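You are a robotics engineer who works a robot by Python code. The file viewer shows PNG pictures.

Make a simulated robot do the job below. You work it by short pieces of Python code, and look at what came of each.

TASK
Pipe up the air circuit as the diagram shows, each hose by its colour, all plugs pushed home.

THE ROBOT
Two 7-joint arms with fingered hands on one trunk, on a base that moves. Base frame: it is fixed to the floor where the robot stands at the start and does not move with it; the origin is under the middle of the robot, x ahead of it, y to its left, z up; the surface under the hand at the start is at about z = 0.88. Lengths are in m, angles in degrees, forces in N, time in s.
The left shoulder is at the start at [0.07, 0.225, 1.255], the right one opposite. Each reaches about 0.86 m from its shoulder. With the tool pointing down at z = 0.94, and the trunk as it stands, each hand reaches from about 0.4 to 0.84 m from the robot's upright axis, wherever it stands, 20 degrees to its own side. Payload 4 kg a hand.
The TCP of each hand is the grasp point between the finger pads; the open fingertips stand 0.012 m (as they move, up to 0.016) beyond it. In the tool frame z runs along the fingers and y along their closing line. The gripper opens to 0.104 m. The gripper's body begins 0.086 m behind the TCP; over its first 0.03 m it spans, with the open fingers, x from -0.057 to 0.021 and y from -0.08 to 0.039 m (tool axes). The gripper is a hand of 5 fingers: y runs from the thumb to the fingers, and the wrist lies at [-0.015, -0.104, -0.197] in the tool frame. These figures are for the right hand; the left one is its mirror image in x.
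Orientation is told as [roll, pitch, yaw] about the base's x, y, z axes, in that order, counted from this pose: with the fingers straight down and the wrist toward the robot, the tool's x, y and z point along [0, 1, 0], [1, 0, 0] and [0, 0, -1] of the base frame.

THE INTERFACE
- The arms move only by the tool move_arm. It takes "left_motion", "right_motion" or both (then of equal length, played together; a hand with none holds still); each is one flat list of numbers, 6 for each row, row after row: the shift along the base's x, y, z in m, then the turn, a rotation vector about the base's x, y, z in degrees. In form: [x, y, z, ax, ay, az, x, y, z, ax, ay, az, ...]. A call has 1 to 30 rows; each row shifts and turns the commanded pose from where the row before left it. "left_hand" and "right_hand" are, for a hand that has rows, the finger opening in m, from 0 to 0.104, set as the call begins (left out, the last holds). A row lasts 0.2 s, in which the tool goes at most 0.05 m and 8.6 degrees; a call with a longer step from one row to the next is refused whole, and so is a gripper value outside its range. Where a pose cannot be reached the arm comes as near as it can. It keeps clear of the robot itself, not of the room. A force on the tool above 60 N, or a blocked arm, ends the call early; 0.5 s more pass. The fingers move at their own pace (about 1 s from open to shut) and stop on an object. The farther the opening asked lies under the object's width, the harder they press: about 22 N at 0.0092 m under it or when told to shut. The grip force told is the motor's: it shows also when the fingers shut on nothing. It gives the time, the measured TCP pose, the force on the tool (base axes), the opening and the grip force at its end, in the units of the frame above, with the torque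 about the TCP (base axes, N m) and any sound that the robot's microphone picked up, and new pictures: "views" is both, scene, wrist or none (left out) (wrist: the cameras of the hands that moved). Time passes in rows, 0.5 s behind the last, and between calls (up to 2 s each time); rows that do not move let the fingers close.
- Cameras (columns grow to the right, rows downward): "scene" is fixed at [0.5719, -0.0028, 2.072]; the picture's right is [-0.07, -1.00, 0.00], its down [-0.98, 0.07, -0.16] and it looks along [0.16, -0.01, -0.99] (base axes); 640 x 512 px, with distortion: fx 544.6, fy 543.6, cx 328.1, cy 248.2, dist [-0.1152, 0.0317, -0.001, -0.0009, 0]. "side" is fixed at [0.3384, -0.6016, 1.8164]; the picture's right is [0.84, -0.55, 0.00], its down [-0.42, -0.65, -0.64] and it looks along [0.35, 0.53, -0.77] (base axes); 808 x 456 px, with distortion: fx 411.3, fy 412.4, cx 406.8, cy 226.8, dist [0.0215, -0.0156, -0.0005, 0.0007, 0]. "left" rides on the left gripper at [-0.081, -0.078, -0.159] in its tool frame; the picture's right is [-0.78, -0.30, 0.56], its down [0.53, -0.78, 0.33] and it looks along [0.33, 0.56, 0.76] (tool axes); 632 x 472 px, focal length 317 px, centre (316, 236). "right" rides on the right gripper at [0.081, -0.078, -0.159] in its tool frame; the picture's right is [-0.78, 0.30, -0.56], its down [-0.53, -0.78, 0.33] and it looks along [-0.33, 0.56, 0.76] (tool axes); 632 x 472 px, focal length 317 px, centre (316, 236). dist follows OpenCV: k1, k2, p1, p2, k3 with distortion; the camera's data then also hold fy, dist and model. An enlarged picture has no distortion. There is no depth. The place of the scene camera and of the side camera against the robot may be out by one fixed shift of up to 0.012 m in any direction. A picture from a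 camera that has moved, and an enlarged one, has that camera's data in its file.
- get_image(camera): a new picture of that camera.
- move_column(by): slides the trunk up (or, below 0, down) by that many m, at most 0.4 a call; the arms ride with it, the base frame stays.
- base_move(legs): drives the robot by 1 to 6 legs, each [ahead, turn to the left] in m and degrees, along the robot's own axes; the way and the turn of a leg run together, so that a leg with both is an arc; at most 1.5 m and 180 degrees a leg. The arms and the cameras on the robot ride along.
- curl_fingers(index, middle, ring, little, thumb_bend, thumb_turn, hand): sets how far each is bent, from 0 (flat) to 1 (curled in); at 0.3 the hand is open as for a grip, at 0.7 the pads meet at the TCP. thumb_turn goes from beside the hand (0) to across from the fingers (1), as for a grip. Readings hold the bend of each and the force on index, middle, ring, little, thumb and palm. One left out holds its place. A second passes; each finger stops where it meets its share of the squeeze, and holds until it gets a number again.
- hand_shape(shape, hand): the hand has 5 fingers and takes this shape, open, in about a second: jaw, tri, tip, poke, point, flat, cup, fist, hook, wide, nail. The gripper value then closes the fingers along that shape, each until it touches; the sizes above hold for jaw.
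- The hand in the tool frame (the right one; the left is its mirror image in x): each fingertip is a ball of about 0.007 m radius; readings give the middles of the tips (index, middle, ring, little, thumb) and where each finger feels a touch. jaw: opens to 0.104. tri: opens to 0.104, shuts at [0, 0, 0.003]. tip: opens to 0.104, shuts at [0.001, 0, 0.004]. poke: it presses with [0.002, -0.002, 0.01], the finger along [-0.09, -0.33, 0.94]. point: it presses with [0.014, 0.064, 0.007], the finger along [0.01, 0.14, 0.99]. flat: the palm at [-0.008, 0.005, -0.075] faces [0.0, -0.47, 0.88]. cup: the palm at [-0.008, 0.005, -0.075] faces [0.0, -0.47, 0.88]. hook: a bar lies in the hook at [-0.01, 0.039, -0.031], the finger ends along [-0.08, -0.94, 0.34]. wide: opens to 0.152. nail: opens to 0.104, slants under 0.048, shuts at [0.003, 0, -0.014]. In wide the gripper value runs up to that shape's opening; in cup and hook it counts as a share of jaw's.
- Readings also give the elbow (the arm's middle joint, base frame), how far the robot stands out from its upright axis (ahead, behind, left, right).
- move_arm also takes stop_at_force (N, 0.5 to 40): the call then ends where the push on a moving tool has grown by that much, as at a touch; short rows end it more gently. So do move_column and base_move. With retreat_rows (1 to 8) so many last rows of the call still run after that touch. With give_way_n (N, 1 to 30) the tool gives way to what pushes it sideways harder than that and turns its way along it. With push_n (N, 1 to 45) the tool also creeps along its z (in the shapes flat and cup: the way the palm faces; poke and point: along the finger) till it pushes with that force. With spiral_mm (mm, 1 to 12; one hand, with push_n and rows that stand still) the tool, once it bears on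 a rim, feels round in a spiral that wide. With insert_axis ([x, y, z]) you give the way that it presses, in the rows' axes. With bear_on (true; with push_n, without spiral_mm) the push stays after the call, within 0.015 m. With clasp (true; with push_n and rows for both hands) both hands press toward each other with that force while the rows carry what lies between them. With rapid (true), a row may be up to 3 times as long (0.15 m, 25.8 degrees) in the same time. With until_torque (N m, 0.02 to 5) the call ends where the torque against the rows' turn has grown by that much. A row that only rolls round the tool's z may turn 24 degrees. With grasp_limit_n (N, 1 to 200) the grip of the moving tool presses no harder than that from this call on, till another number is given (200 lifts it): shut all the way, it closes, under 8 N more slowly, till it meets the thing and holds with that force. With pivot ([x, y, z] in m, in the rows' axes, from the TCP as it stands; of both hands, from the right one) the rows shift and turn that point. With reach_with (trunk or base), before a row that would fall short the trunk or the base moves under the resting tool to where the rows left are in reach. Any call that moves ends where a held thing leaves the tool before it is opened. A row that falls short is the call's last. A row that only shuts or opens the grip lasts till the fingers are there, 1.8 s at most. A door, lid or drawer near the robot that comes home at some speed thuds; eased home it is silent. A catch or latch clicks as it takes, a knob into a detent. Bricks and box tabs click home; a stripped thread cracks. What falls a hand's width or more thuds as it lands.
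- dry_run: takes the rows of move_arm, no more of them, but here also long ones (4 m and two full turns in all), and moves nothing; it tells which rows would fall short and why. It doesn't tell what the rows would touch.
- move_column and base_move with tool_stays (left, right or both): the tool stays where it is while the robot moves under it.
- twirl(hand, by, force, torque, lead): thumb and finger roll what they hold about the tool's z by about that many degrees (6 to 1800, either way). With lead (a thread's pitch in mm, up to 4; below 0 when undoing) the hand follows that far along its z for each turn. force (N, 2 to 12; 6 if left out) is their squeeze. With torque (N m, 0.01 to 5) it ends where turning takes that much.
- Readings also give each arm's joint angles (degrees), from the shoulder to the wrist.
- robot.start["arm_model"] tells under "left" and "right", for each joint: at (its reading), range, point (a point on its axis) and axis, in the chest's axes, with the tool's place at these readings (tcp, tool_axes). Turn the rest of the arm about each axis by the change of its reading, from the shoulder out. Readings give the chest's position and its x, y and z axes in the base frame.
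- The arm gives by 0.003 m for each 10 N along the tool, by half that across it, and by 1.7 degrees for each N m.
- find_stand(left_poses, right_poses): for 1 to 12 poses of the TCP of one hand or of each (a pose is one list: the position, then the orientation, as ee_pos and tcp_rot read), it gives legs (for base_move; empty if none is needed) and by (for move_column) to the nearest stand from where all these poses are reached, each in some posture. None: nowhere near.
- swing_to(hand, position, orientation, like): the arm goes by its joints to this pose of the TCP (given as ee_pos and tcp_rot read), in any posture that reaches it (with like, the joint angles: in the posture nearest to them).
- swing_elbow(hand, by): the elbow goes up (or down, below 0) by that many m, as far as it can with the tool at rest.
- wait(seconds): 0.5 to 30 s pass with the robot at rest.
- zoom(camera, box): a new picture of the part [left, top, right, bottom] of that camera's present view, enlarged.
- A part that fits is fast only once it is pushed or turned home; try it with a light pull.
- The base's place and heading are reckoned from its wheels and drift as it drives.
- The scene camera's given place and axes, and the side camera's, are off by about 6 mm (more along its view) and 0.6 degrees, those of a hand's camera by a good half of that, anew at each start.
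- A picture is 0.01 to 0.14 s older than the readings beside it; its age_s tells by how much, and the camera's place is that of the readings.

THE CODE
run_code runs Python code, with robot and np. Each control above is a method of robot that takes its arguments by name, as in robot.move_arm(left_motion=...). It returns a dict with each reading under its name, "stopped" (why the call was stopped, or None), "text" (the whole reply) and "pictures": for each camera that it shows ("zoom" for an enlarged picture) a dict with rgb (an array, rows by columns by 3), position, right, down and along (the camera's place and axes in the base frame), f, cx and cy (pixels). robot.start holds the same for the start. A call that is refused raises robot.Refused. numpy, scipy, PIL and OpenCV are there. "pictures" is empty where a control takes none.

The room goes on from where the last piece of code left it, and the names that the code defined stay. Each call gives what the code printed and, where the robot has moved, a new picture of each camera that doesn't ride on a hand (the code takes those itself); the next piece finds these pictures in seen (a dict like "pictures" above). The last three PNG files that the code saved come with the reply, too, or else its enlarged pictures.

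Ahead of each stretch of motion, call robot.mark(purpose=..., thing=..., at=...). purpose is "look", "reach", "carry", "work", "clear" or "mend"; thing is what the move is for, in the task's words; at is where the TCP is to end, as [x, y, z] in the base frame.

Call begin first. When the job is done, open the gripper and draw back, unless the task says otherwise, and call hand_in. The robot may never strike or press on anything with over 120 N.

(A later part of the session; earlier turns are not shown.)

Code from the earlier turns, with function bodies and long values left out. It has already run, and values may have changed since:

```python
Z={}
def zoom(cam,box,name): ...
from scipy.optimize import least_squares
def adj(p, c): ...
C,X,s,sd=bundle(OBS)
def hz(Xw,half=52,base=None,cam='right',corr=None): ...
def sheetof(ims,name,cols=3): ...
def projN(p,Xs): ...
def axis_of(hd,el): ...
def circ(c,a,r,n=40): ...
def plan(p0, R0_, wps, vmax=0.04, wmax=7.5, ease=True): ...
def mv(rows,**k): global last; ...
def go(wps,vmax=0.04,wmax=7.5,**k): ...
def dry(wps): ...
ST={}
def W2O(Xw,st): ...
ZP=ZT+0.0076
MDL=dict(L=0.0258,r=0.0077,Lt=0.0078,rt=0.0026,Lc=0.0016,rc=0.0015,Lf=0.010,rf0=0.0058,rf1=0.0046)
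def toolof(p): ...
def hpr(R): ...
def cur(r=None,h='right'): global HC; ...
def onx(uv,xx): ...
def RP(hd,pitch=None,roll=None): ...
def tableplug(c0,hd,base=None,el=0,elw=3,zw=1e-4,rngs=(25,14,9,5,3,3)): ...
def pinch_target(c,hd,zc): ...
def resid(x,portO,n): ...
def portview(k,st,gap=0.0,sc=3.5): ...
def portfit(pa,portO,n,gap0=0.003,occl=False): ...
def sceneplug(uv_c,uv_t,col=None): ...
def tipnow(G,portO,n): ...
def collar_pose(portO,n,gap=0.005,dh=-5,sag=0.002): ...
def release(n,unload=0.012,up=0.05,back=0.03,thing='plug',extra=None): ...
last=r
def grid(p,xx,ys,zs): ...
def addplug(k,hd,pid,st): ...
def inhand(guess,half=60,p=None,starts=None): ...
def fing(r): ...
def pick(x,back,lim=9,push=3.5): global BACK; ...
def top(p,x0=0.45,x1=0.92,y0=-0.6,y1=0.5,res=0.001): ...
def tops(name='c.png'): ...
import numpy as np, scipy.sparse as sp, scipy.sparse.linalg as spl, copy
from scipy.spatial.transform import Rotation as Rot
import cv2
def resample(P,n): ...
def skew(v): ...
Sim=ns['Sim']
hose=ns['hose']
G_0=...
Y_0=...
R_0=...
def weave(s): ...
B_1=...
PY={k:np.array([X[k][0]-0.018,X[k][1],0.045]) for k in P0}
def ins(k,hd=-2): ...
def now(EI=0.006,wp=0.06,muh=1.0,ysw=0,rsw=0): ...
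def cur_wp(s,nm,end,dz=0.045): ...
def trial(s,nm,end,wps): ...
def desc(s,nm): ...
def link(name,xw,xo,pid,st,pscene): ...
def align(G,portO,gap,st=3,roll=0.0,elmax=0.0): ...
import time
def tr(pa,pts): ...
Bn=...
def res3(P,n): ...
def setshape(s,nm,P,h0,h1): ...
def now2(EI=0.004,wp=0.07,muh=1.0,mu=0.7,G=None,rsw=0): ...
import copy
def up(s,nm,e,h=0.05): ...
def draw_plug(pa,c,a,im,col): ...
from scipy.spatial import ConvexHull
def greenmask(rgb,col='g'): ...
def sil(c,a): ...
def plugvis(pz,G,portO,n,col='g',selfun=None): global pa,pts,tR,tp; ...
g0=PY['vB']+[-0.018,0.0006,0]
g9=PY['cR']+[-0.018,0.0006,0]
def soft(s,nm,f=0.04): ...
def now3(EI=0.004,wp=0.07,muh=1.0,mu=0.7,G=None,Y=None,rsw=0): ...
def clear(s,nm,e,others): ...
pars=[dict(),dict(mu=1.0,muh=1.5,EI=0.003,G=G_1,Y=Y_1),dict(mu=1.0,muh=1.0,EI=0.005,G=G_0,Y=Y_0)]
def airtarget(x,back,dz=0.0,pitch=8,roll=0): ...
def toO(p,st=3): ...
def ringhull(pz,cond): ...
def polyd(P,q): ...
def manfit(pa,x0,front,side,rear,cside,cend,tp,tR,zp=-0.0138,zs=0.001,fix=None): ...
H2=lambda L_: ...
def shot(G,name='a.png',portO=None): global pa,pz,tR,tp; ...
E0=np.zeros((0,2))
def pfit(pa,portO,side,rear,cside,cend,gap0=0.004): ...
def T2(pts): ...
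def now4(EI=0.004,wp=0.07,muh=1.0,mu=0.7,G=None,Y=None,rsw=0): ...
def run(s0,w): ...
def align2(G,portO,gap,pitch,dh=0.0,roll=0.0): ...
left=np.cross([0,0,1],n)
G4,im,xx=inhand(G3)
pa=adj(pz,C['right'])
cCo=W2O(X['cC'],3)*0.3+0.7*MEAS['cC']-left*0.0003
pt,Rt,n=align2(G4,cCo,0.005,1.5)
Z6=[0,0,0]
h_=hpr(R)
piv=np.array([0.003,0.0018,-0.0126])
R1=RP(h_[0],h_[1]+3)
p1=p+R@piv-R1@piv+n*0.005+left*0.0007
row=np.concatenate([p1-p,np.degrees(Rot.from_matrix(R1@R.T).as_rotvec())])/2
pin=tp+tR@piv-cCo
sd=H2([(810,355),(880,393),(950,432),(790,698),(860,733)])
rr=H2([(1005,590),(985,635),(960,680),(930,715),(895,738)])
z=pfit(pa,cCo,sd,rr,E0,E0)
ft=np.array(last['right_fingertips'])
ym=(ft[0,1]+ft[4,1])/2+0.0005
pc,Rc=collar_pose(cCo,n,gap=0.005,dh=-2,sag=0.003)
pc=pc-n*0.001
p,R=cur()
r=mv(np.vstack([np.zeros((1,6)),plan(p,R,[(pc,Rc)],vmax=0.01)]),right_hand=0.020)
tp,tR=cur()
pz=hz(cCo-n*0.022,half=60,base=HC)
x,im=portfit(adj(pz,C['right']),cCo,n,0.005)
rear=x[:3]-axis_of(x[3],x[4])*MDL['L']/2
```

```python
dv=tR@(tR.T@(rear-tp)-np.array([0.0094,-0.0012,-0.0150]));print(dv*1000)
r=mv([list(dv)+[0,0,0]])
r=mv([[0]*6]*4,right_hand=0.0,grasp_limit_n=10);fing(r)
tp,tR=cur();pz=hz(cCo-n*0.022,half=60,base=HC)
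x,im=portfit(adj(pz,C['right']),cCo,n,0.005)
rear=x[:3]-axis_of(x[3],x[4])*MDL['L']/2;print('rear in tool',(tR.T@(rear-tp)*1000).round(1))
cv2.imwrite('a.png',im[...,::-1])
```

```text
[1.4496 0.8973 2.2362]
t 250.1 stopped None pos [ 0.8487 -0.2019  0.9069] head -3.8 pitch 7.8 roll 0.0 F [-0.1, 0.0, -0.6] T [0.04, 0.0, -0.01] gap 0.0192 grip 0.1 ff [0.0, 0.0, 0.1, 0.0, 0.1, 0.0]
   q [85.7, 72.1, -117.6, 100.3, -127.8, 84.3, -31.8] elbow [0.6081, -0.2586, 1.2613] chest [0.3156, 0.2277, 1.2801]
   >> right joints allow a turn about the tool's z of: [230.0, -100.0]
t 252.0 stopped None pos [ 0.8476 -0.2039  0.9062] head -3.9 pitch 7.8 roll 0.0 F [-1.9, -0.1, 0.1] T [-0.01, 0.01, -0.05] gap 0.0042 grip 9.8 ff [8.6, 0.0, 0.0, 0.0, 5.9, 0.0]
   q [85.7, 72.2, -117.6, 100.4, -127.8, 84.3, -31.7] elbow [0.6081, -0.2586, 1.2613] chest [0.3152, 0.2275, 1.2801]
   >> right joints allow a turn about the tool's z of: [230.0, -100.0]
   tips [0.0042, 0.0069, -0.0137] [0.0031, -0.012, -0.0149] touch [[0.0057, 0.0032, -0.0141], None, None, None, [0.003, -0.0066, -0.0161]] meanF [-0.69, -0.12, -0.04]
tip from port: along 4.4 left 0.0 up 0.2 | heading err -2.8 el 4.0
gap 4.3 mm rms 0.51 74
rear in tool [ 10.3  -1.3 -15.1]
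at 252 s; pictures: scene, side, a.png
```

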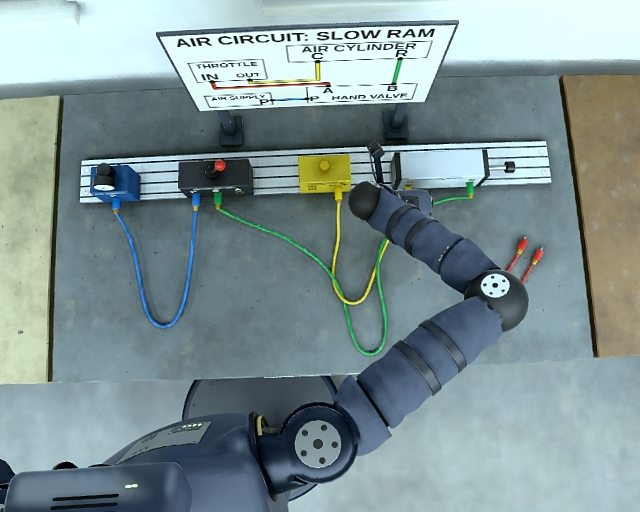

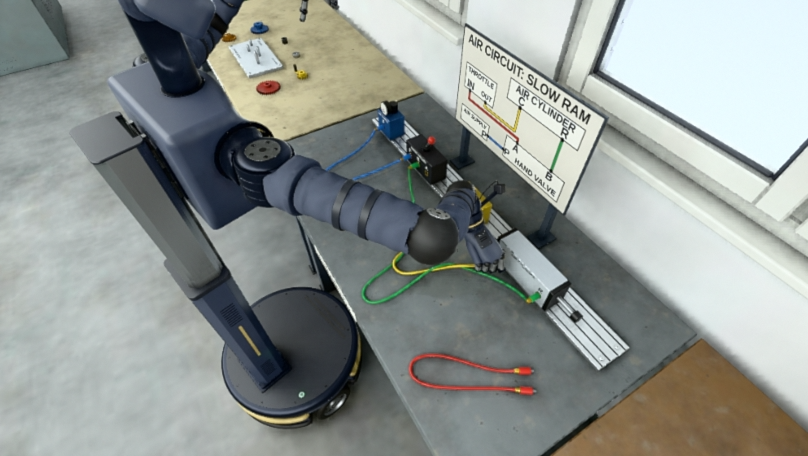

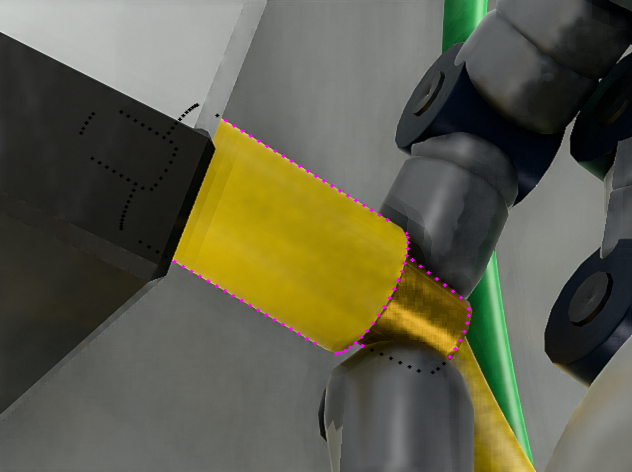

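```python
rows=[list(n*0.002-left*0.0005+np.array([0,0,0.0015]))+Z6,list(n*0.003+np.array([0,0,0.001]))+Z6]+[list(n*0.0035+left*0.0002)+Z6]*3
r=mv(rows,stop_at_force=20);fing(r)
tp,tR=cur();pz=hz(cCo-n*0.022,half=60,base=HC)
x,im=portfit(adj(pz,C['right']),cCo,n,0.002)
rear=x[:3]-axis_of(x[3],x[4])*MDL['L']/2;print('rear in tool',(tR.T@(rear-tp)*1000).round(1))
cv2.imwrite('a.png',im[...,::-1])
```

```text
t 253.5 stopped None pos [ 0.8562 -0.2052  0.9081] head -4.3 pitch 7.8 roll -0.3 F [-18.0, -1.0, -0.4] T [0.05, -0.25, -0.07] gap 0.0042 grip 10.4 ff [16.5, 0.0, 0.0, 0.1, 6.4, 0.1]
   q [85.5, 70.8, -117.0, 97.7, -126.6, 83.8, -32.9] elbow [0.6121, -0.2551, 1.2609] chest [0.3134, 0.2275, 1.2804]
   >> right joints allow a turn about the tool's z of: [230.0, -100.0]
   >> heard: snap
   tips [0.0048, 0.0081, -0.0137] [0.0014, -0.0107, -0.0158] touch [[0.0073, 0.005, -0.0141], None, None, None, [0.0025, -0.006, -0.0161]] meanF None
tip from port: along 7.5 left -0.9 up 0.2 | heading err -0.5 el 2.1
gap 1.3 mm rms 0.75 47
rear in tool [  3.9  -1.1 -16.4]
at 254 s; pictures: scene, side, a.png
```

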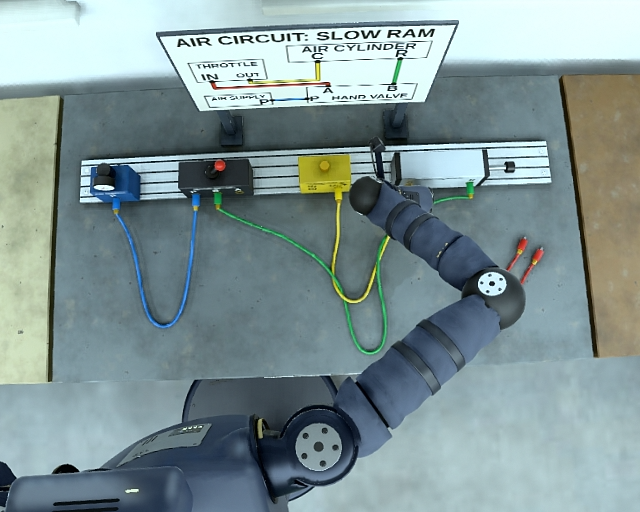

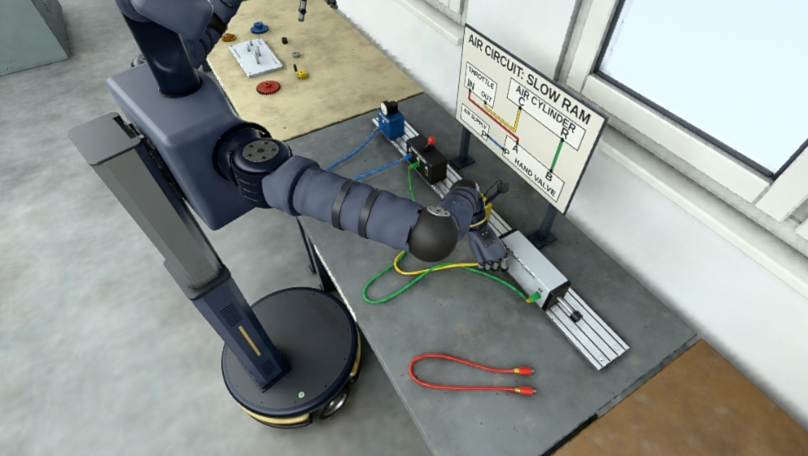

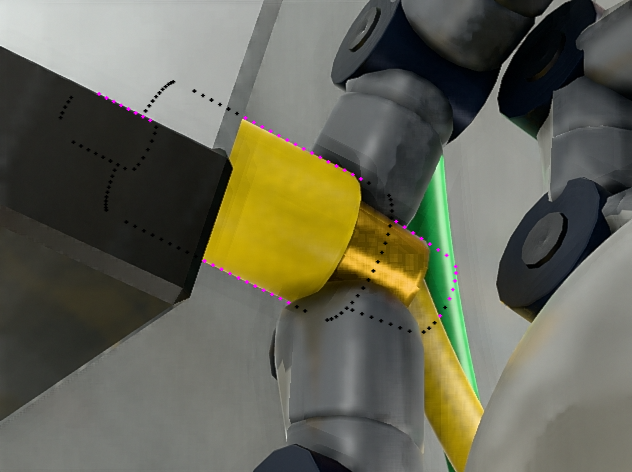

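```python
xr1,i1=sceneplug((522,243),(526,235));xr2,i2=sceneplug((537,254),(542,247))
rO=W2O(xr1[:3],3);hdO=xr1[3]-np.degrees(ST[3][2]);BACK=0.004
pt,Rt=pinch_target(rO,hdO,ZP+0.03);p,R=cur()
w0=(p-n*0.035+[0,-0.008,0.05],RP(-8));wR=[(np.array([0.775,-0.36,0.965]),RP(-22)),(pt,Rt)]
dry([w0]+wR+[(pt-[0,0,0.03],Rt)])
r=release(n,0.009,thing='yellow plug in cylinder port C',extra=[w0])
robot.mark(purpose='reach',thing='first red plug',at=[float(v) for v in pt-[0,0,0.03]])
r=go(wR,vmax=0.04)
cur()
x,im=tableplug(rO,hdO)
a,b=portview('cC',3,0.0,2.0)
sheetof([im,a,b],'a.png',3);p=zoom('scene',[190,160,490,400],'b')
```

```text
scene plug [  0.7374  -0.4598   0.8883 -28.6115   0.4273] rms 0.63 127
scene plug [  0.7095  -0.4919   0.8883 -36.5152   0.1063] rms 0.58 121
every row is in reach
right fingertips at the last pose, as now bent (base frame): [[0.744, -0.458, 0.889], [0.731, -0.44, 0.932], [0.717, -0.43, 0.936], [0.707, -0.423, 0.94], [0.749, -0.44, 0.891]]
t 254.3 stopped None pos [ 0.8547 -0.2047  0.9078] head -4.0 pitch 8.1 roll -0.3 F [-5.2, -3.0, -0.8] T [0.01, -0.09, -0.04] gap 0.0042 grip 10.2 ff [11.9, 0.0, 0.0, 0.0, 5.8, 0.1]
   q [85.5, 71.8, -116.9, 99.2, -127.4, 84.0, -32.3] elbow [0.6036, -0.2589, 1.2637] chest [0.3157, 0.2265, 1.2816]
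   >> right joints allow a turn about the tool's z of: [230.0, -100.0]
t 257.3 stopped None pos [ 0.8225 -0.212   0.9593] head -7.5 pitch 8.3 roll 0.1 F [0.0, -0.1, 0.3] T [-0.01, 0.03, -0.03] gap 0.026 grip 0.1 ff [0.0, 0.0, 0.1, 0.0, 0.0, 0.1]
   q [90.1, 79.8, -113.7, 108.7, -126.6, 93.0, -32.9] elbow [0.5704, -0.2801, 1.2726] chest [0.3157, 0.2268, 1.2816]
   >> right joints allow a turn about the tool's z of: [230.0, -100.0]
t 259.4 stopped None pos [ 0.7387 -0.4537  0.9025] head -28.7 pitch 7.6 roll -0.1 F [0.5, -0.6, -0.4] T [0.01, 0.02, 0.02] gap 0.026 grip 0.1 ff [0.0, 0.0, 0.1, 0.0, 0.0, 0.0]
   q [83.1, 93.3, -116.4, 79.7, -121.1, 72.6, -46.3] elbow [0.4918, -0.3022, 1.2599] chest [0.3165, 0.2281, 1.27]
   >> right joints allow a turn about the tool's z of: [80.0, -150.0]
plug [  0.7367  -0.4548   0.8883 -27.6094  -0.3122] rms 0.68 111
at 259 s; pictures: scene, side, a.png, b.png
```

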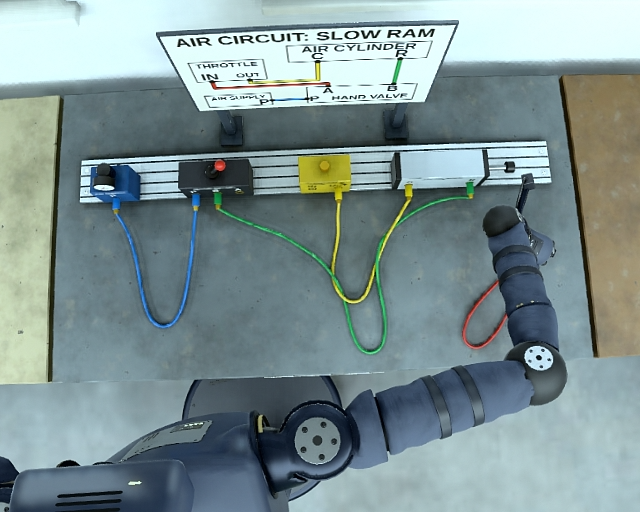

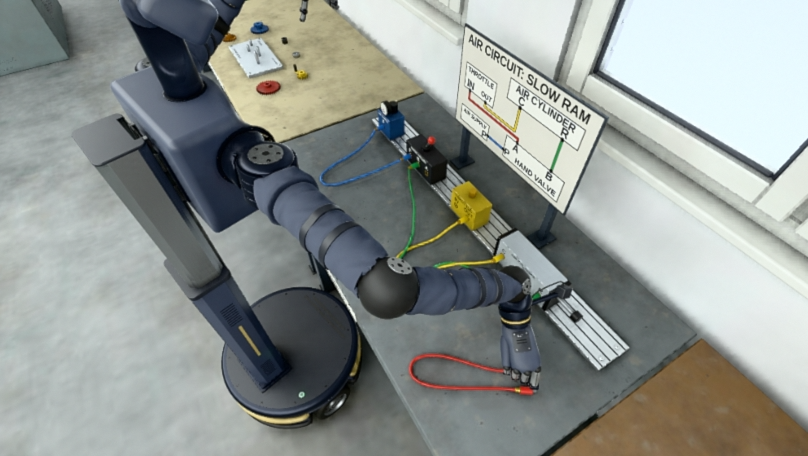

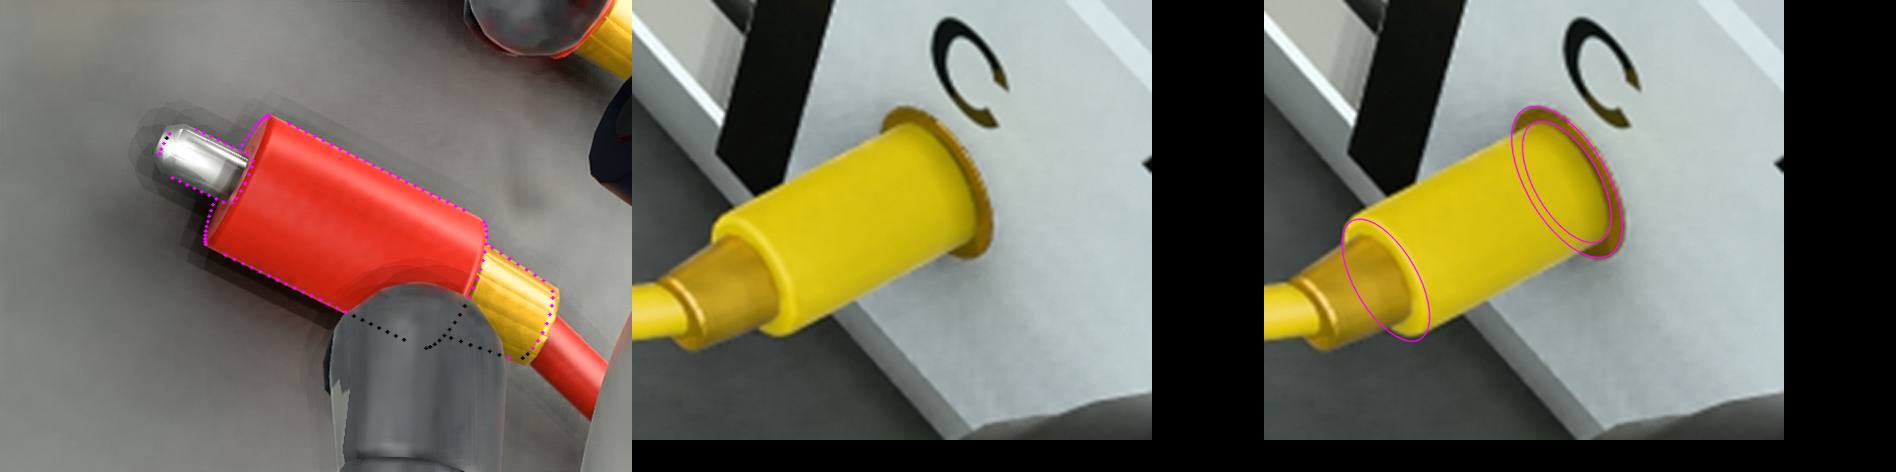

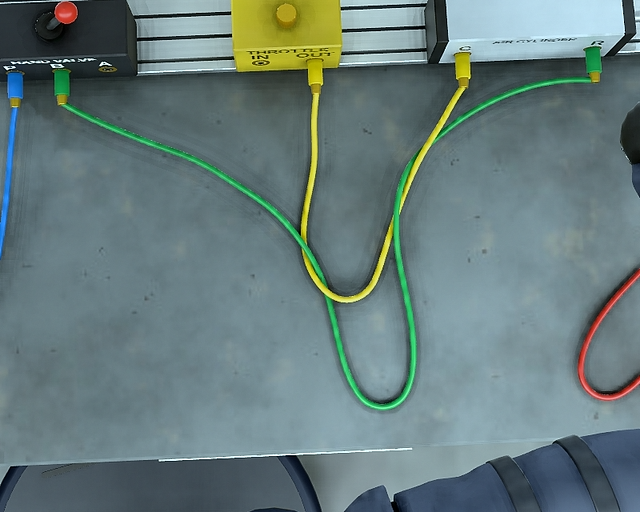

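```python
pb=adj(Z['b'],C['scene'])
Gn=np.vstack([g0,tr(pb,[(120,131,.036),(190,158,.028),(250,195,.02),(300,240,.013),(328,292,.0033),(338,350),(355,392),(382,407),(408,388),(413,335,.008),(403,275,.016),(396,225,.025),(403,180,.024),(435,138,.024),(490,103,.03),(545,85,.037)]),g9])
Yn=np.vstack([PY['cC']+[-0.018,0.0006,0],tr(pb,[(440,125,.036),(415,168,.029),(393,225,.018),(378,272,.012),(355,298,.01),(328,292,.01),(308,262,.006),(304,225,.007),(311,175,.02),(315,130,.036)]),PY['tO']+[-0.018,0.0006,0]])
def now5(EI=0.004,wp=0.07,muh=1.0,mu=0.7,G=None,Y=None,rsw=0,rs=1.0):
    s=Sim({'g':(hose(G_0 if G is None else G,48),0),'y':(hose(Y_0 if Y is None else Y,25),0),'r':(hose(R_0,26),rsw),'b':(hose(B_1,28),1)},EI=EI,wp=wp,muh=muh,mu=mu)
    for nm in 'gb': soft(s,nm)
    soft(s,'r',rs)
    L=[setshape(s,'g',Gn,-2,-2),setshape(s,'y',Yn,-2,-2),setshape(s,'b',Bn,-2,-2)]
    for nm in 'bgy': s.grab(nm,0);s.grab(nm,1)
    s.settle();return s,L
S5=[now5(**pars[0])[0],now5(rs=0.1,**pars[1])[0]]
v_=PY['vA'];r0=S5[0].plugpose('r',0)[0];print(r0,desc(S5[0],'r'))
fin=[(v_+[-0.035,0,0.03],-2),(v_-[0.02,0,0],-2),(v_,-2)]
P5={'mid':[(r0+[0,0,0.04],-28),((0.76,-0.3,0.14),-15),((0.78,0.0,0.14),-5),((0.80,0.16,0.11),-2)]+fin,
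'high':[(r0+[0,0,0.04],-28),((0.70,-0.38,0.36),-15),((0.72,0.12,0.36),-5),((0.79,0.16,0.14),-2)]+fin,
'high left':[(r0+[0,0,0.04],-28),((0.70,-0.38,0.36),-15),((0.70,0.22,0.36),-5),((0.79,0.19,0.14),-2)]+fin}
ims=[];t0=time.time();RES={}
for k,w in P5.items():
    for i,s0 in enumerate(S5):
        s=copy.deepcopy(s0);log=[];s.move('r',0,w,log);RES[k,i]=s;print(k,desc(s,'r'),clear(s,'r',1,'gyb'),round(time.time()-t0));ims+=[log[1],log[2],log[3],log[6]]
sheetof([cv2.resize(i[:260],None,fx=0.8,fy=0.8,interpolation=cv2.INTER_AREA) for i in ims],'a.png',4)
```

```text
[ 0.7319 -0.4567  0.0074] r0(0.73,-0.46,z7) -37 r1(0.71,-0.49,z8) -39
mid r0(0.88,0.16,z45) -1 r1(0.92,-0.05,z9) 3 g 134 mm dy 89 y 39 mm dy -5 b 306 mm dy 306 13
mid r0(0.88,0.16,z45) -1 r1(0.86,-0.19,z8) -55 g 78 mm dy -29 y 21 mm dy -21 b 444 mm dy 444 24
high r0(0.88,0.16,z45) -1 r1(0.84,0.21,z7) 38 g 22 mm dy -10 y 268 mm dy -268 b 44 mm dy 44 43
high r0(0.88,0.16,z45) -1 r1(0.77,-0.18,z28) -70 g 16 mm dy 9 y 20 mm dy 19 b 442 mm dy 437 63
high left r0(0.88,0.16,z45) -2 r1(0.77,0.28,z25) 60 g 118 mm dy -75 y 336 mm dy -332 b 23 mm dy -23 84
high left r0(0.88,0.16,z45) -2 r1(0.72,0.12,z8) -107 g 91 mm dy -48 y 159 mm dy -159 b 153 mm dy 151 107
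at 259 s; pictures: a.png
```

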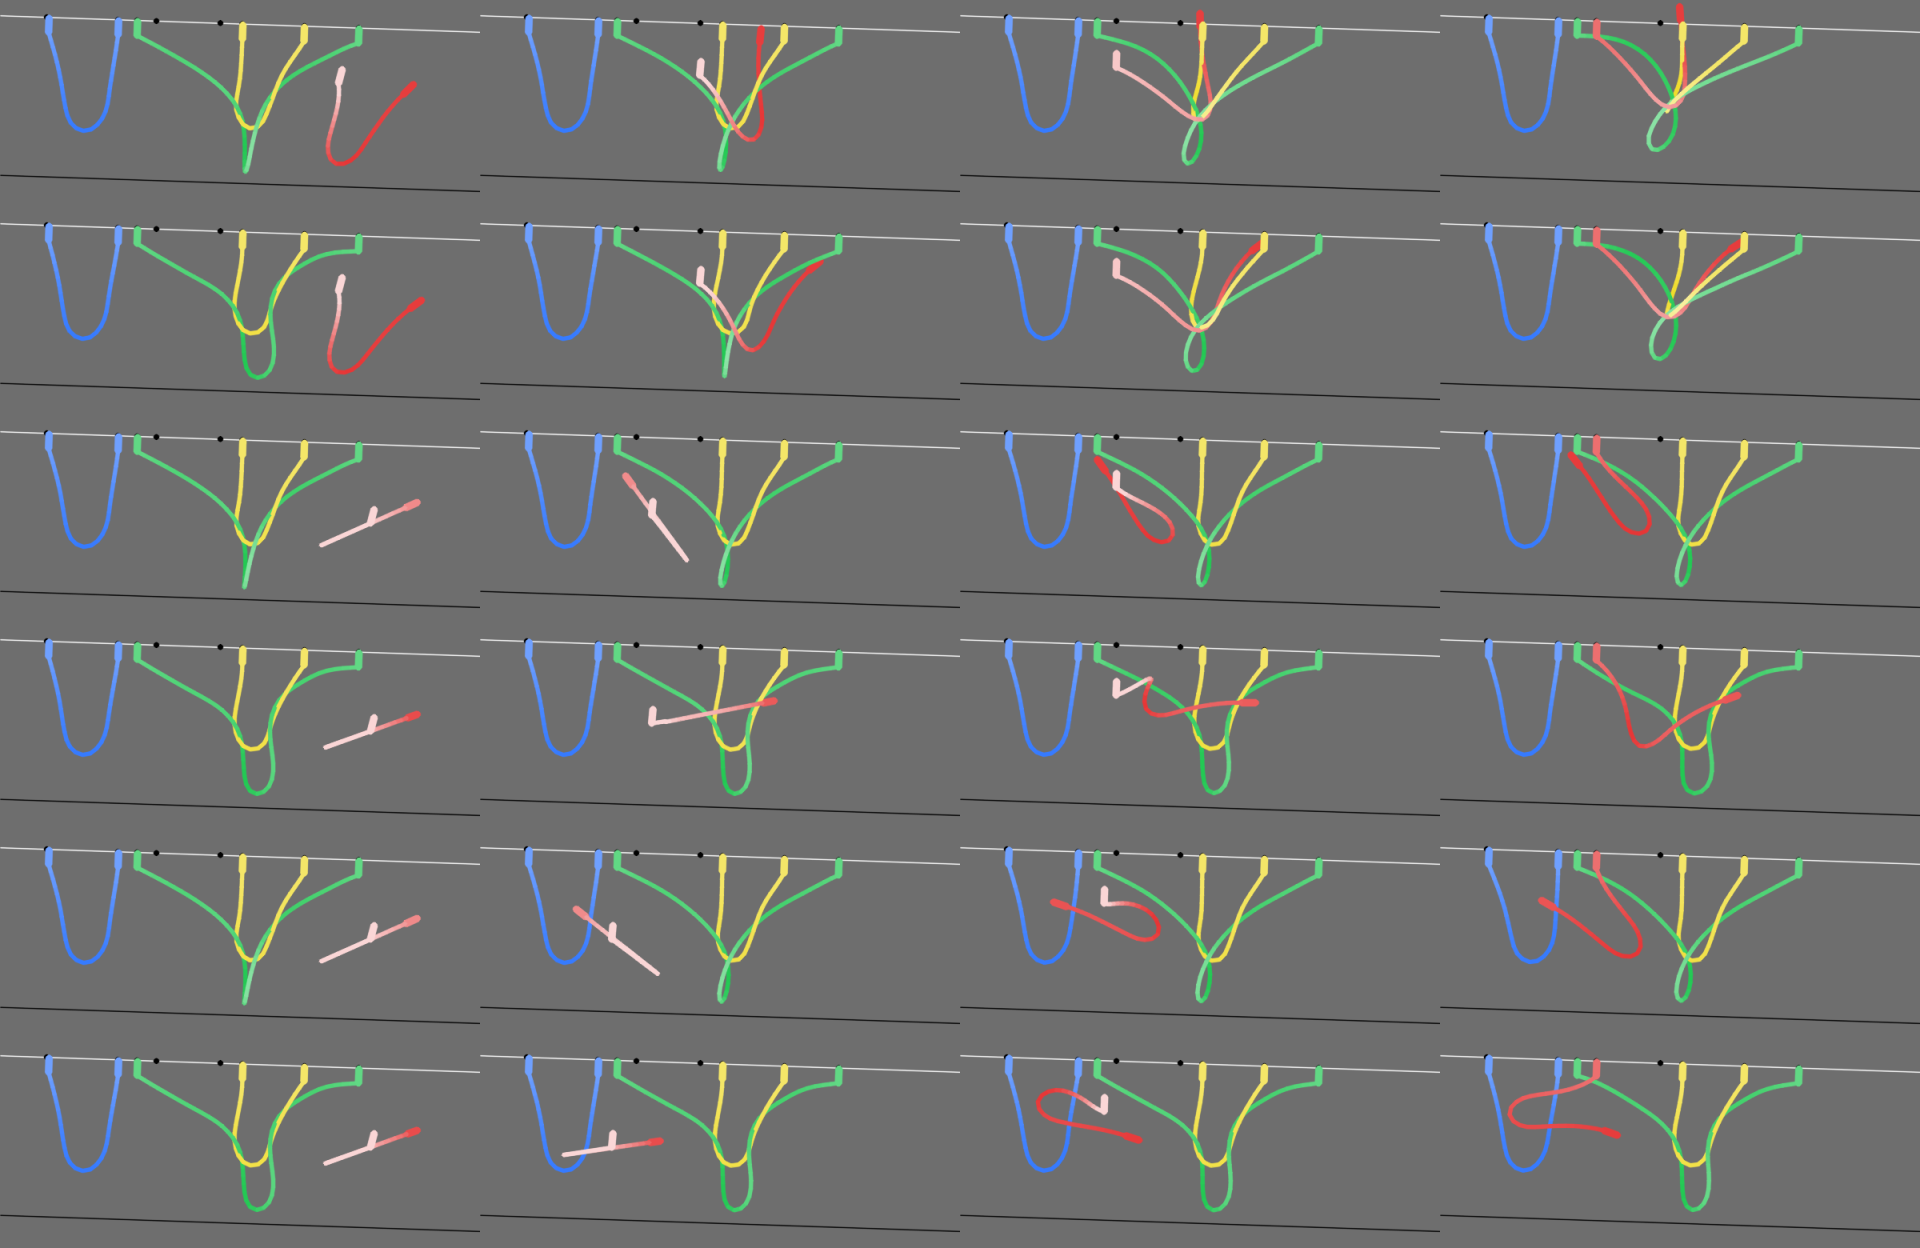

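```python
p,R=cur()
dry([(np.array([0.70,-0.42,1.05]),RP(-28)),(np.array([0.66,-0.40,1.32]),RP(-28)),(np.array([0.66,-0.1,1.32]),RP(-28)),(np.array([0.66,0.21,1.32]),RP(-28)),(np.array([0.70,0.21,1.15]),RP(-20)),(np.array([0.80,0.165,0.96]),RP(-5,8,-10))])
G,im=pick(x,0.0045,lim=11)
cv2.imwrite('a.png',im[...,::-1])
```

```text
right hand would fall short: row 4, 5, 6 (row 4: joint 2, 6 at its end (1 is at the shoulder); short by 0.222 m and 0.0 degrees; another posture of the arm reaches the last pose; with reach_with the robot looks for a place from which the rows are in reach)
right fingertips at the last pose, as now bent (base frame): [[0.802, 0.145, 0.97], [0.788, 0.164, 1.006], [0.77, 0.167, 1.011], [0.757, 0.168, 1.016], [0.804, 0.185, 0.978]]
t 260.8 stopped None pos [ 0.7336 -0.4528  0.8734] head -27.7 pitch 8.5 roll 0.0 F [0.5, 0.4, 1.0] T [-0.01, -0.03, 0.01] gap 0.0259 grip 0.1 ff [0.0, 0.0, 0.0, 0.1, 0.0, 0.0]
   q [80.5, 92.0, -118.4, 79.5, -121.4, 68.3, -43.1] elbow [0.4987, -0.3026, 1.2514] chest [0.3153, 0.2277, 1.2618]
   >> right joints allow a turn about the tool's z of: [80.0, -180.0]
t 262.0 stopped None pos [ 0.7369 -0.4504  0.873 ] head -27.6 pitch 8.5 roll -0.1 F [0.5, 1.5, 4.0] T [0.05, -0.01, 0.01] gap 0.0264 grip 0.1 ff [1.3, 0.0, 0.0, 0.0, 2.2, 0.0]
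   q [80.3, 91.7, -118.5, 79.2, -121.2, 67.9, -43.0] elbow [0.5005, -0.3059, 1.2487] chest [0.3154, 0.2286, 1.2615]
   >> right joints allow a turn about the tool's z of: [80.0, -180.0]
   tips [0.0024, 0.0198, -0.0144] [0.0019, -0.021, -0.0152] touch [[0.0006, 0.0205, -0.0069], None, None, None, [-0.0027, -0.024, -0.0071]] meanF [0.13, 0.14, 2.42]
t 263.6 stopped None pos [ 0.7372 -0.452   0.8714] head -27.7 pitch 8.5 roll 0.0 F [-0.7, 0.3, 3.9] T [0.01, 0.01, 0.0] gap 0.0117 grip 11.5 ff [8.4, 0.0, 0.0, 0.0, 8.6, 0.1]
   q [80.2, 91.4, -118.5, 79.0, -121.2, 67.9, -42.9] elbow [0.4991, -0.3058, 1.254] chest [0.3155, 0.2281, 1.2614]
   >> right joints allow a turn about the tool's z of: [80.0, -180.0]
   tips [0.0035, 0.0101, -0.0152] [0.0026, -0.0141, -0.0166] touch [[0.0037, 0.0083, -0.014], None, None, None, [0.0019, -0.0094, -0.0154]] meanF [-0.2, 0.24, 3.34]
in hand c [  8.58  -0.84 -15.13] at pinch [  3.   -0.9 -16. ] ym -1.5 axis yaw 1.1 pitch 9.1 world hd -28.9 el -0.9 rms 0.40 100
[ 0.0025  0.0014 -0.0015]
at 264 s; pictures: scene, side, a.png
```

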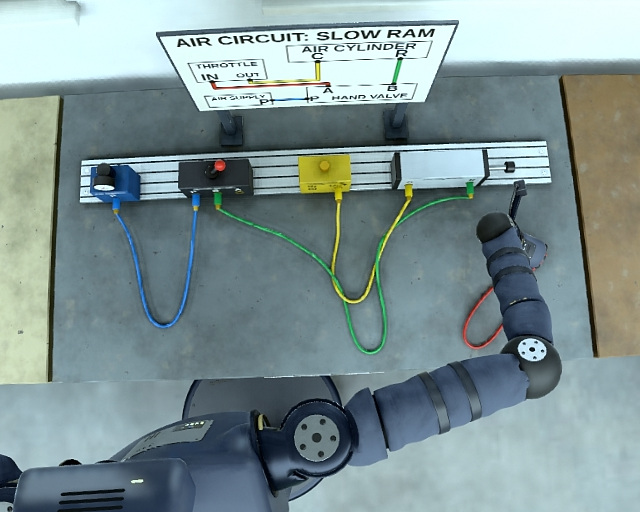

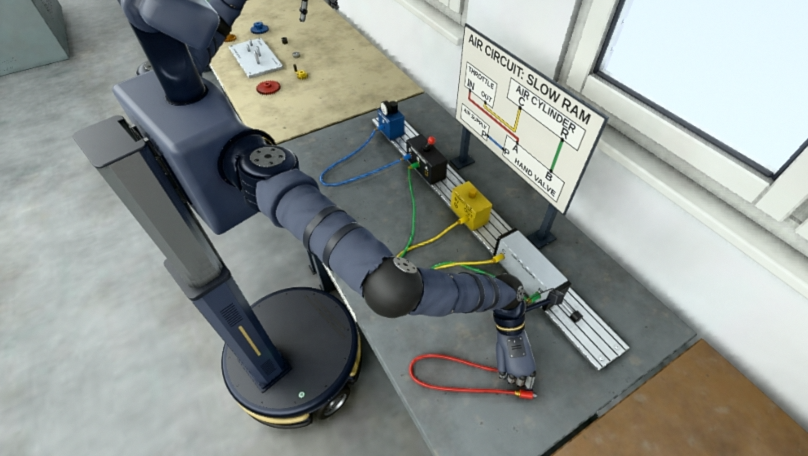

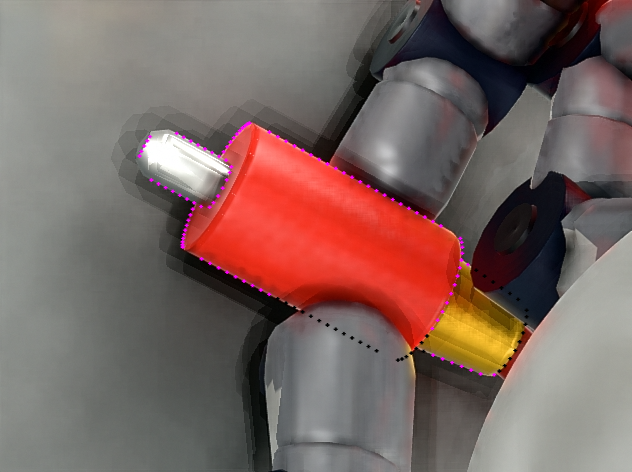

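```python
def dry2(wps):
    p,R=cur();rows=[]
    for q,Rq in wps:
        rows.append(np.concatenate([np.array(q)-p,np.degrees(Rot.from_matrix(Rq@R.T).as_rotvec())]));p,R=np.array(q),Rq
    r=robot.dry_run(right_motion=[float(v) for v in np.ravel(rows)]);return r['text'].split('\n')[0][:150]
for dz in(0,0.17):
  for H in(1.24,1.32):
    for xx_,hd in((0.66,-28),(0.70,-28),(0.66,-60),(0.70,-60),(0.66,-85)):
        print(dz,H,xx_,hd,dry2([(np.array([0.70,-0.42,1.05-dz]),RP(-28)),(np.array([0.66,-0.40,H-dz]),RP(-28)),(np.array([xx_,-0.1,H-dz]),RP(hd/2-14)),(np.array([xx_,0.21,H-dz]),RP(hd)),(np.array([0.72,0.21,1.10-dz]),RP(hd/2)),(np.array([0.80,0.165,0.96-dz]),RP(-5,8,-10)),(np.array([0.89,0.165,0.91-dz]),RP(-3,8,-10))]))
print([l for l in last['text'].split('\n') if 'trunk' in l or 'left_ee' in l])
```

```text
0 1.24 0.66 -28 right hand would fall short: row 4, 5, 6, 7 (row 4: joint 2, 6 at its end (1 is at the shoulder); short by 0.12 m and 0.0 degrees; another posture of 
0 1.24 0.7 -28 right hand would fall short: row 4, 5, 6, 7 (row 4: joint 2, 6 at its end (1 is at the shoulder); short by 0.133 m and 0.0 degrees; another posture of
0 1.24 0.66 -60 right hand would fall short: row 4, 5, 6, 7 (row 4: joint 2, 6 at its end (1 is at the shoulder); short by 0.092 m and 4.0 degrees; another posture of
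0 1.24 0.7 -60 right hand would fall short: row 4, 5, 6, 7 (row 4: joint 2, 6 at its end (1 is at the shoulder); short by 0.113 m and 6.0 degrees; another posture of
0 1.24 0.66 -85 right hand would fall short: row 4, 5, 6, 7 (row 4: joint 2 at its end (1 is at the shoulder); short by 0.055 m and 5.0 degrees; another posture of th
0 1.32 0.66 -28 right hand would fall short: row 4, 5, 6, 7 (row 4: joint 2, 6 at its end (1 is at the shoulder); short by 0.244 m and 0.0 degrees; another posture of
0 1.32 0.7 -28 right hand would fall short: row 4, 5, 6, 7 (row 4: joint 2, 6 at its end (1 is at the shoulder); short by 0.244 m and 0.0 degrees; another posture of
0 1.32 0.66 -60 right hand would fall short: row 3, 4, 5, 6, 7 (row 3: joint 2, 6 at its end (1 is at the shoulder); short by 0.029 m and 2.0 degrees; another posture
0 1.32 0.7 -60 right hand would fall short: row 3, 4, 5, 6, 7 (row 3: joint 2, 6 at its end (1 is at the shoulder); short by 0.011 m and 1.0 degrees; another posture
0 1.32 0.66 -85 right hand would fall short: row 3, 4, 5, 6, 7 (row 3: joint 2, 6 at its end (1 is at the shoulder); short by 0.071 m and 7.0 degrees; another posture
0.17 1.24 0.66 -28 right hand would fall short: row 4, 5, 6, 7 (row 4: joint 1, 2 at its end (1 is at the shoulder); short by 0.121 m and 0.0 degrees; another posture of
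0.17 1.24 0.7 -28 right hand would fall short: row 4, 5, 6, 7 (row 4: joint 1, 2 at its end (1 is at the shoulder); short by 0.116 m and 0.0 degrees; another posture of
0.17 1.24 0.66 -60 right hand would fall short: row 4, 5, 6, 7 (row 4: joint 1, 2 at its end (1 is at the shoulder); short by 0.1 m and 6.0 degrees; another posture of t
0.17 1.24 0.7 -60 right hand would fall short: row 4, 5, 6, 7 (row 4: joint 1, 2 at its end (1 is at the shoulder); short by 0.101 m and 6.0 degrees; another posture of
0.17 1.24 0.66 -85 right hand would fall short: row 4, 5, 6, 7 (row 4: joint 1, 2 at its end (1 is at the shoulder); short by 0.067 m and 6.0 degrees; another posture of
0.17 1.32 0.66 -28 right hand would fall short: row 4, 5, 6, 7 (row 4: joint 1, 2, 6 at its end (1 is at the shoulder); short by 0.103 m and 0.0 degrees; another posture
0.17 1.32 0.7 -28 right hand would fall short: row 4, 5, 6, 7 (row 4: joint 2, 6 at its end (1 is at the shoulder); short by 0.102 m and 0.0 degrees; another posture of
0.17 1.32 0.66 -60 right hand would fall short: row 4, 5, 6, 7 (row 4: joint 1, 2 at its end (1 is at the shoulder); short by 0.081 m and 4.0 degrees; another posture of
0.17 1.32 0.7 -60 right hand would fall short: row 4, 5, 6, 7 (row 4: joint 1, 2 at its end (1 is at the shoulder); short by 0.086 m and 4.0 degrees; another posture of
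0.17 1.32 0.66 -85 right hand would fall short: row 4, 5, 6, 7 (row 4: joint 1, 2 at its end (1 is at the shoulder); short by 0.048 m and 4.0 degrees; another posture of
['left_ee_pos: [0.8043, 0.5925, 1.2751]', 'trunk travel left (down, up): [-0.757, 0.183]']
at 264 s; pictures: scene, side
```

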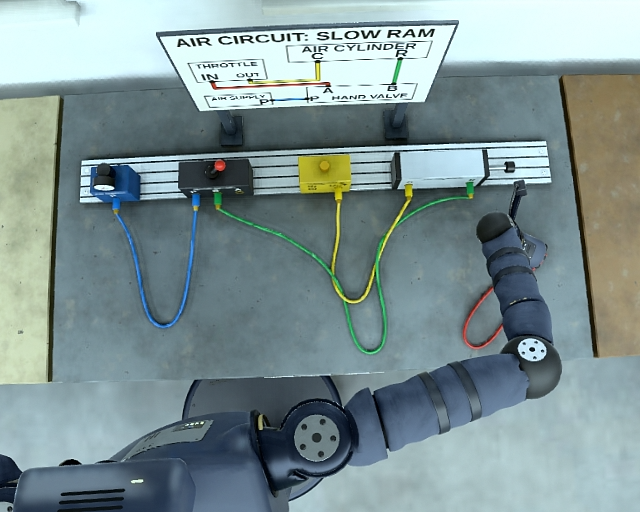

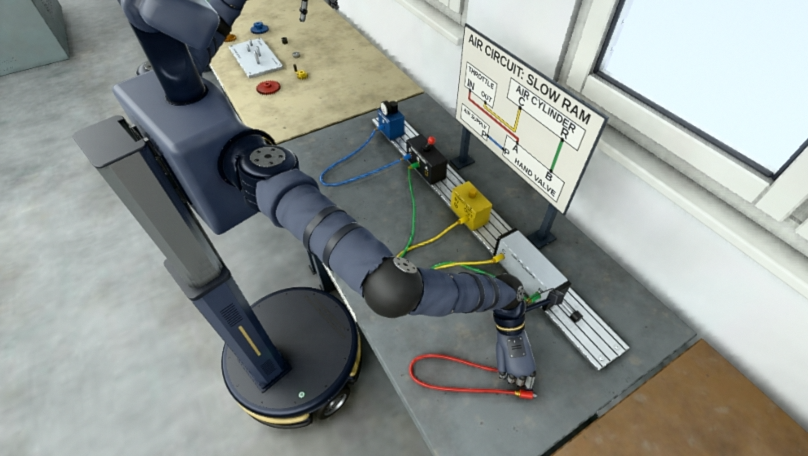

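```python
print([ (j['at'],j['range']) for j in robot.start['arm_model']['right']['joints']] if 'joints' in robot.start['arm_model']['right'] else robot.start['arm_model']['right'])
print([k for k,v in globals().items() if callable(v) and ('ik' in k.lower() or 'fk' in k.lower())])
import re
def ymax(xx_,H,hd,roll,pitch=8):
    ys=np.arange(-0.1,0.301,0.025)
    t=dry2([(np.array([0.70,-0.42,1.05]),RP(-28)),(np.array([0.66,-0.40,H]),RP(-28,pitch,roll/2))]+[(np.array([xx_,y,H]),RP(hd,pitch,roll)) for y in ys])
    m=re.search(r'row (\d+)',t)
    return 0.3 if not m else round(-0.1+0.025*(int(m.group(1))-4),3)
for H in(1.05,1.15,1.30):
    for hd,roll in((-28,0),(-28,-25),(-70,0),(-70,25),(-100,0),(-28,-45)):
        print(H,hd,roll,[ymax(xx_,H,hd,roll) for xx_ in(0.60,0.68,0.76)])
```

```text
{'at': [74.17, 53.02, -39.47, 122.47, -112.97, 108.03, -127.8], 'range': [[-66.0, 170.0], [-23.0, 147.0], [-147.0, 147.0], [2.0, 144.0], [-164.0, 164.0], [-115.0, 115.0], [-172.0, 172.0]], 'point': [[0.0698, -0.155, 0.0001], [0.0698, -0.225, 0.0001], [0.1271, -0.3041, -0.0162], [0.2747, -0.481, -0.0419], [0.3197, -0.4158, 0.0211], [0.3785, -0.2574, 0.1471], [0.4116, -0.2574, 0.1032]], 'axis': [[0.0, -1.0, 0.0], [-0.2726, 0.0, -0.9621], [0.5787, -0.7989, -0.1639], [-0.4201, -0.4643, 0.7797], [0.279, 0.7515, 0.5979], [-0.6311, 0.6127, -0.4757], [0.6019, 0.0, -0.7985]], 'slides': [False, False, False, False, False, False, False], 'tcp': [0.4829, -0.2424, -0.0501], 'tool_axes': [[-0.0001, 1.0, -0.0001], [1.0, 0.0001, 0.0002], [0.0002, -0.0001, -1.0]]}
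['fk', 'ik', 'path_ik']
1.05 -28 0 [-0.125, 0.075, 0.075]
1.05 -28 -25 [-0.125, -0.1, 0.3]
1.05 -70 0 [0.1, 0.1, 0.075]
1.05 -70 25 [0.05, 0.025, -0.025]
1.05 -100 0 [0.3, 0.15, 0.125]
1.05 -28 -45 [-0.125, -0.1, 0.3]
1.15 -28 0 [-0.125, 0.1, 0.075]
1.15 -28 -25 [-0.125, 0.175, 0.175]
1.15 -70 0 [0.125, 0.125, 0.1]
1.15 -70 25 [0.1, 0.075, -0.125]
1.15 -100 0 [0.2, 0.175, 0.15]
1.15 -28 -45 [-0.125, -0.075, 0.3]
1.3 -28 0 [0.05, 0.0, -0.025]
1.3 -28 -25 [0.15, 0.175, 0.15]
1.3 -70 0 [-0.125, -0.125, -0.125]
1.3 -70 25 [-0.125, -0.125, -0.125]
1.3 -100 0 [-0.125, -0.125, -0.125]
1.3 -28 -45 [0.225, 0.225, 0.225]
at 264 s; pictures: scene, side
```

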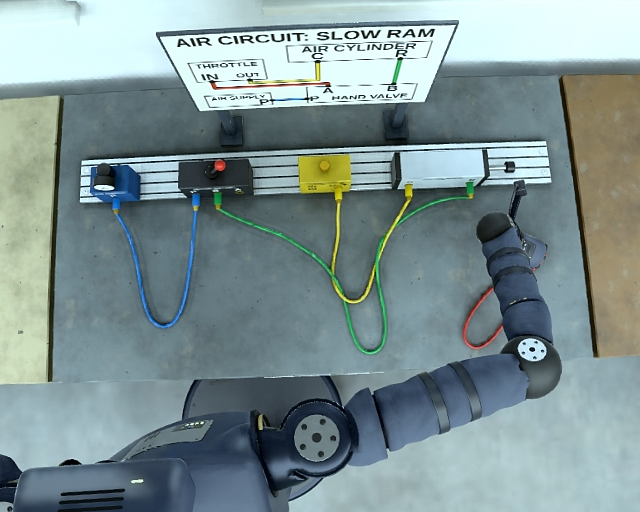

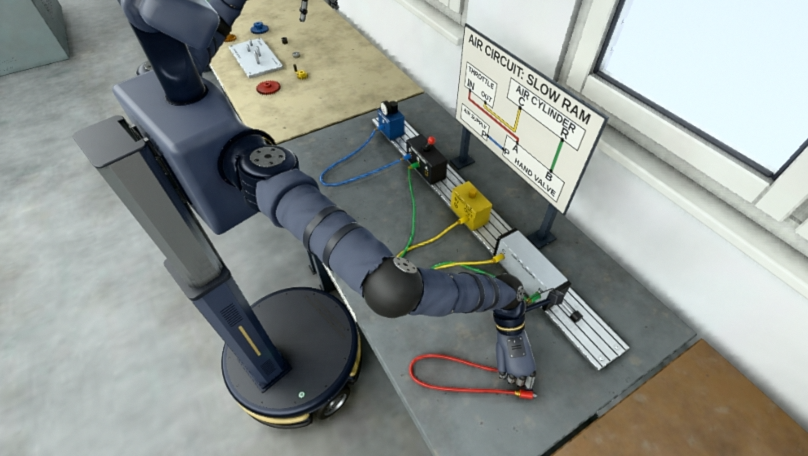

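```python
vAo=W2O(X['vA'],3)
robot.mark(purpose='carry',thing='first red plug, with its hose, to valve port A',at=[float(v) for v in vAo-n*0.035-[0,0,0.014]])
p,R=cur()
wps=[(p+[-0.004,0.002,0.04],R),(np.array([0.70,-0.43,1.04]),RP(-28,8,-12))]
rows=np.vstack([[[0,0,0.006,0,0,0]],plan(p+[0,0,0.006],R,wps,vmax=0.025)])
r=mv(rows);fing(r)
G2,im,xx=inhand(G)
sheetof([im,HC['rgb']],'a.png',2);p=zoom('side',[380,250,620,420],'b')
```

```text
t 266.0 stopped None pos [ 0.7003 -0.4302  1.0402] head -27.6 pitch 8.2 roll -11.8 F [-0.5, -0.8, 0.3] T [-0.04, -0.04, 0.0] gap 0.0087 grip 11.2 ff [10.2, 0.0, 0.0, 0.1, 10.2, 0.0]
   q [89.7, 113.0, -91.1, 96.3, -116.2, 91.0, -65.8] elbow [0.3826, -0.3098, 1.258] chest [0.3155, 0.2287, 1.2578]
   >> right joints allow a turn about the tool's z of: [70.0, -80.0]
   tips [0.0039, 0.0108, -0.0129] [0.0017, -0.0133, -0.0159] touch [[0.0033, 0.0067, -0.0138], None, None, None, [0.0022, -0.0079, -0.0149]] meanF None
in hand c [  8.32  -0.57 -13.61] at pinch [  3.   -0.5 -13.6] ym -0.7 axis yaw -0.5 pitch -0.0 world hd -27.0 el 8.3 rms 0.45 108
at 268 s; pictures: scene, side, a.png, b.png
```

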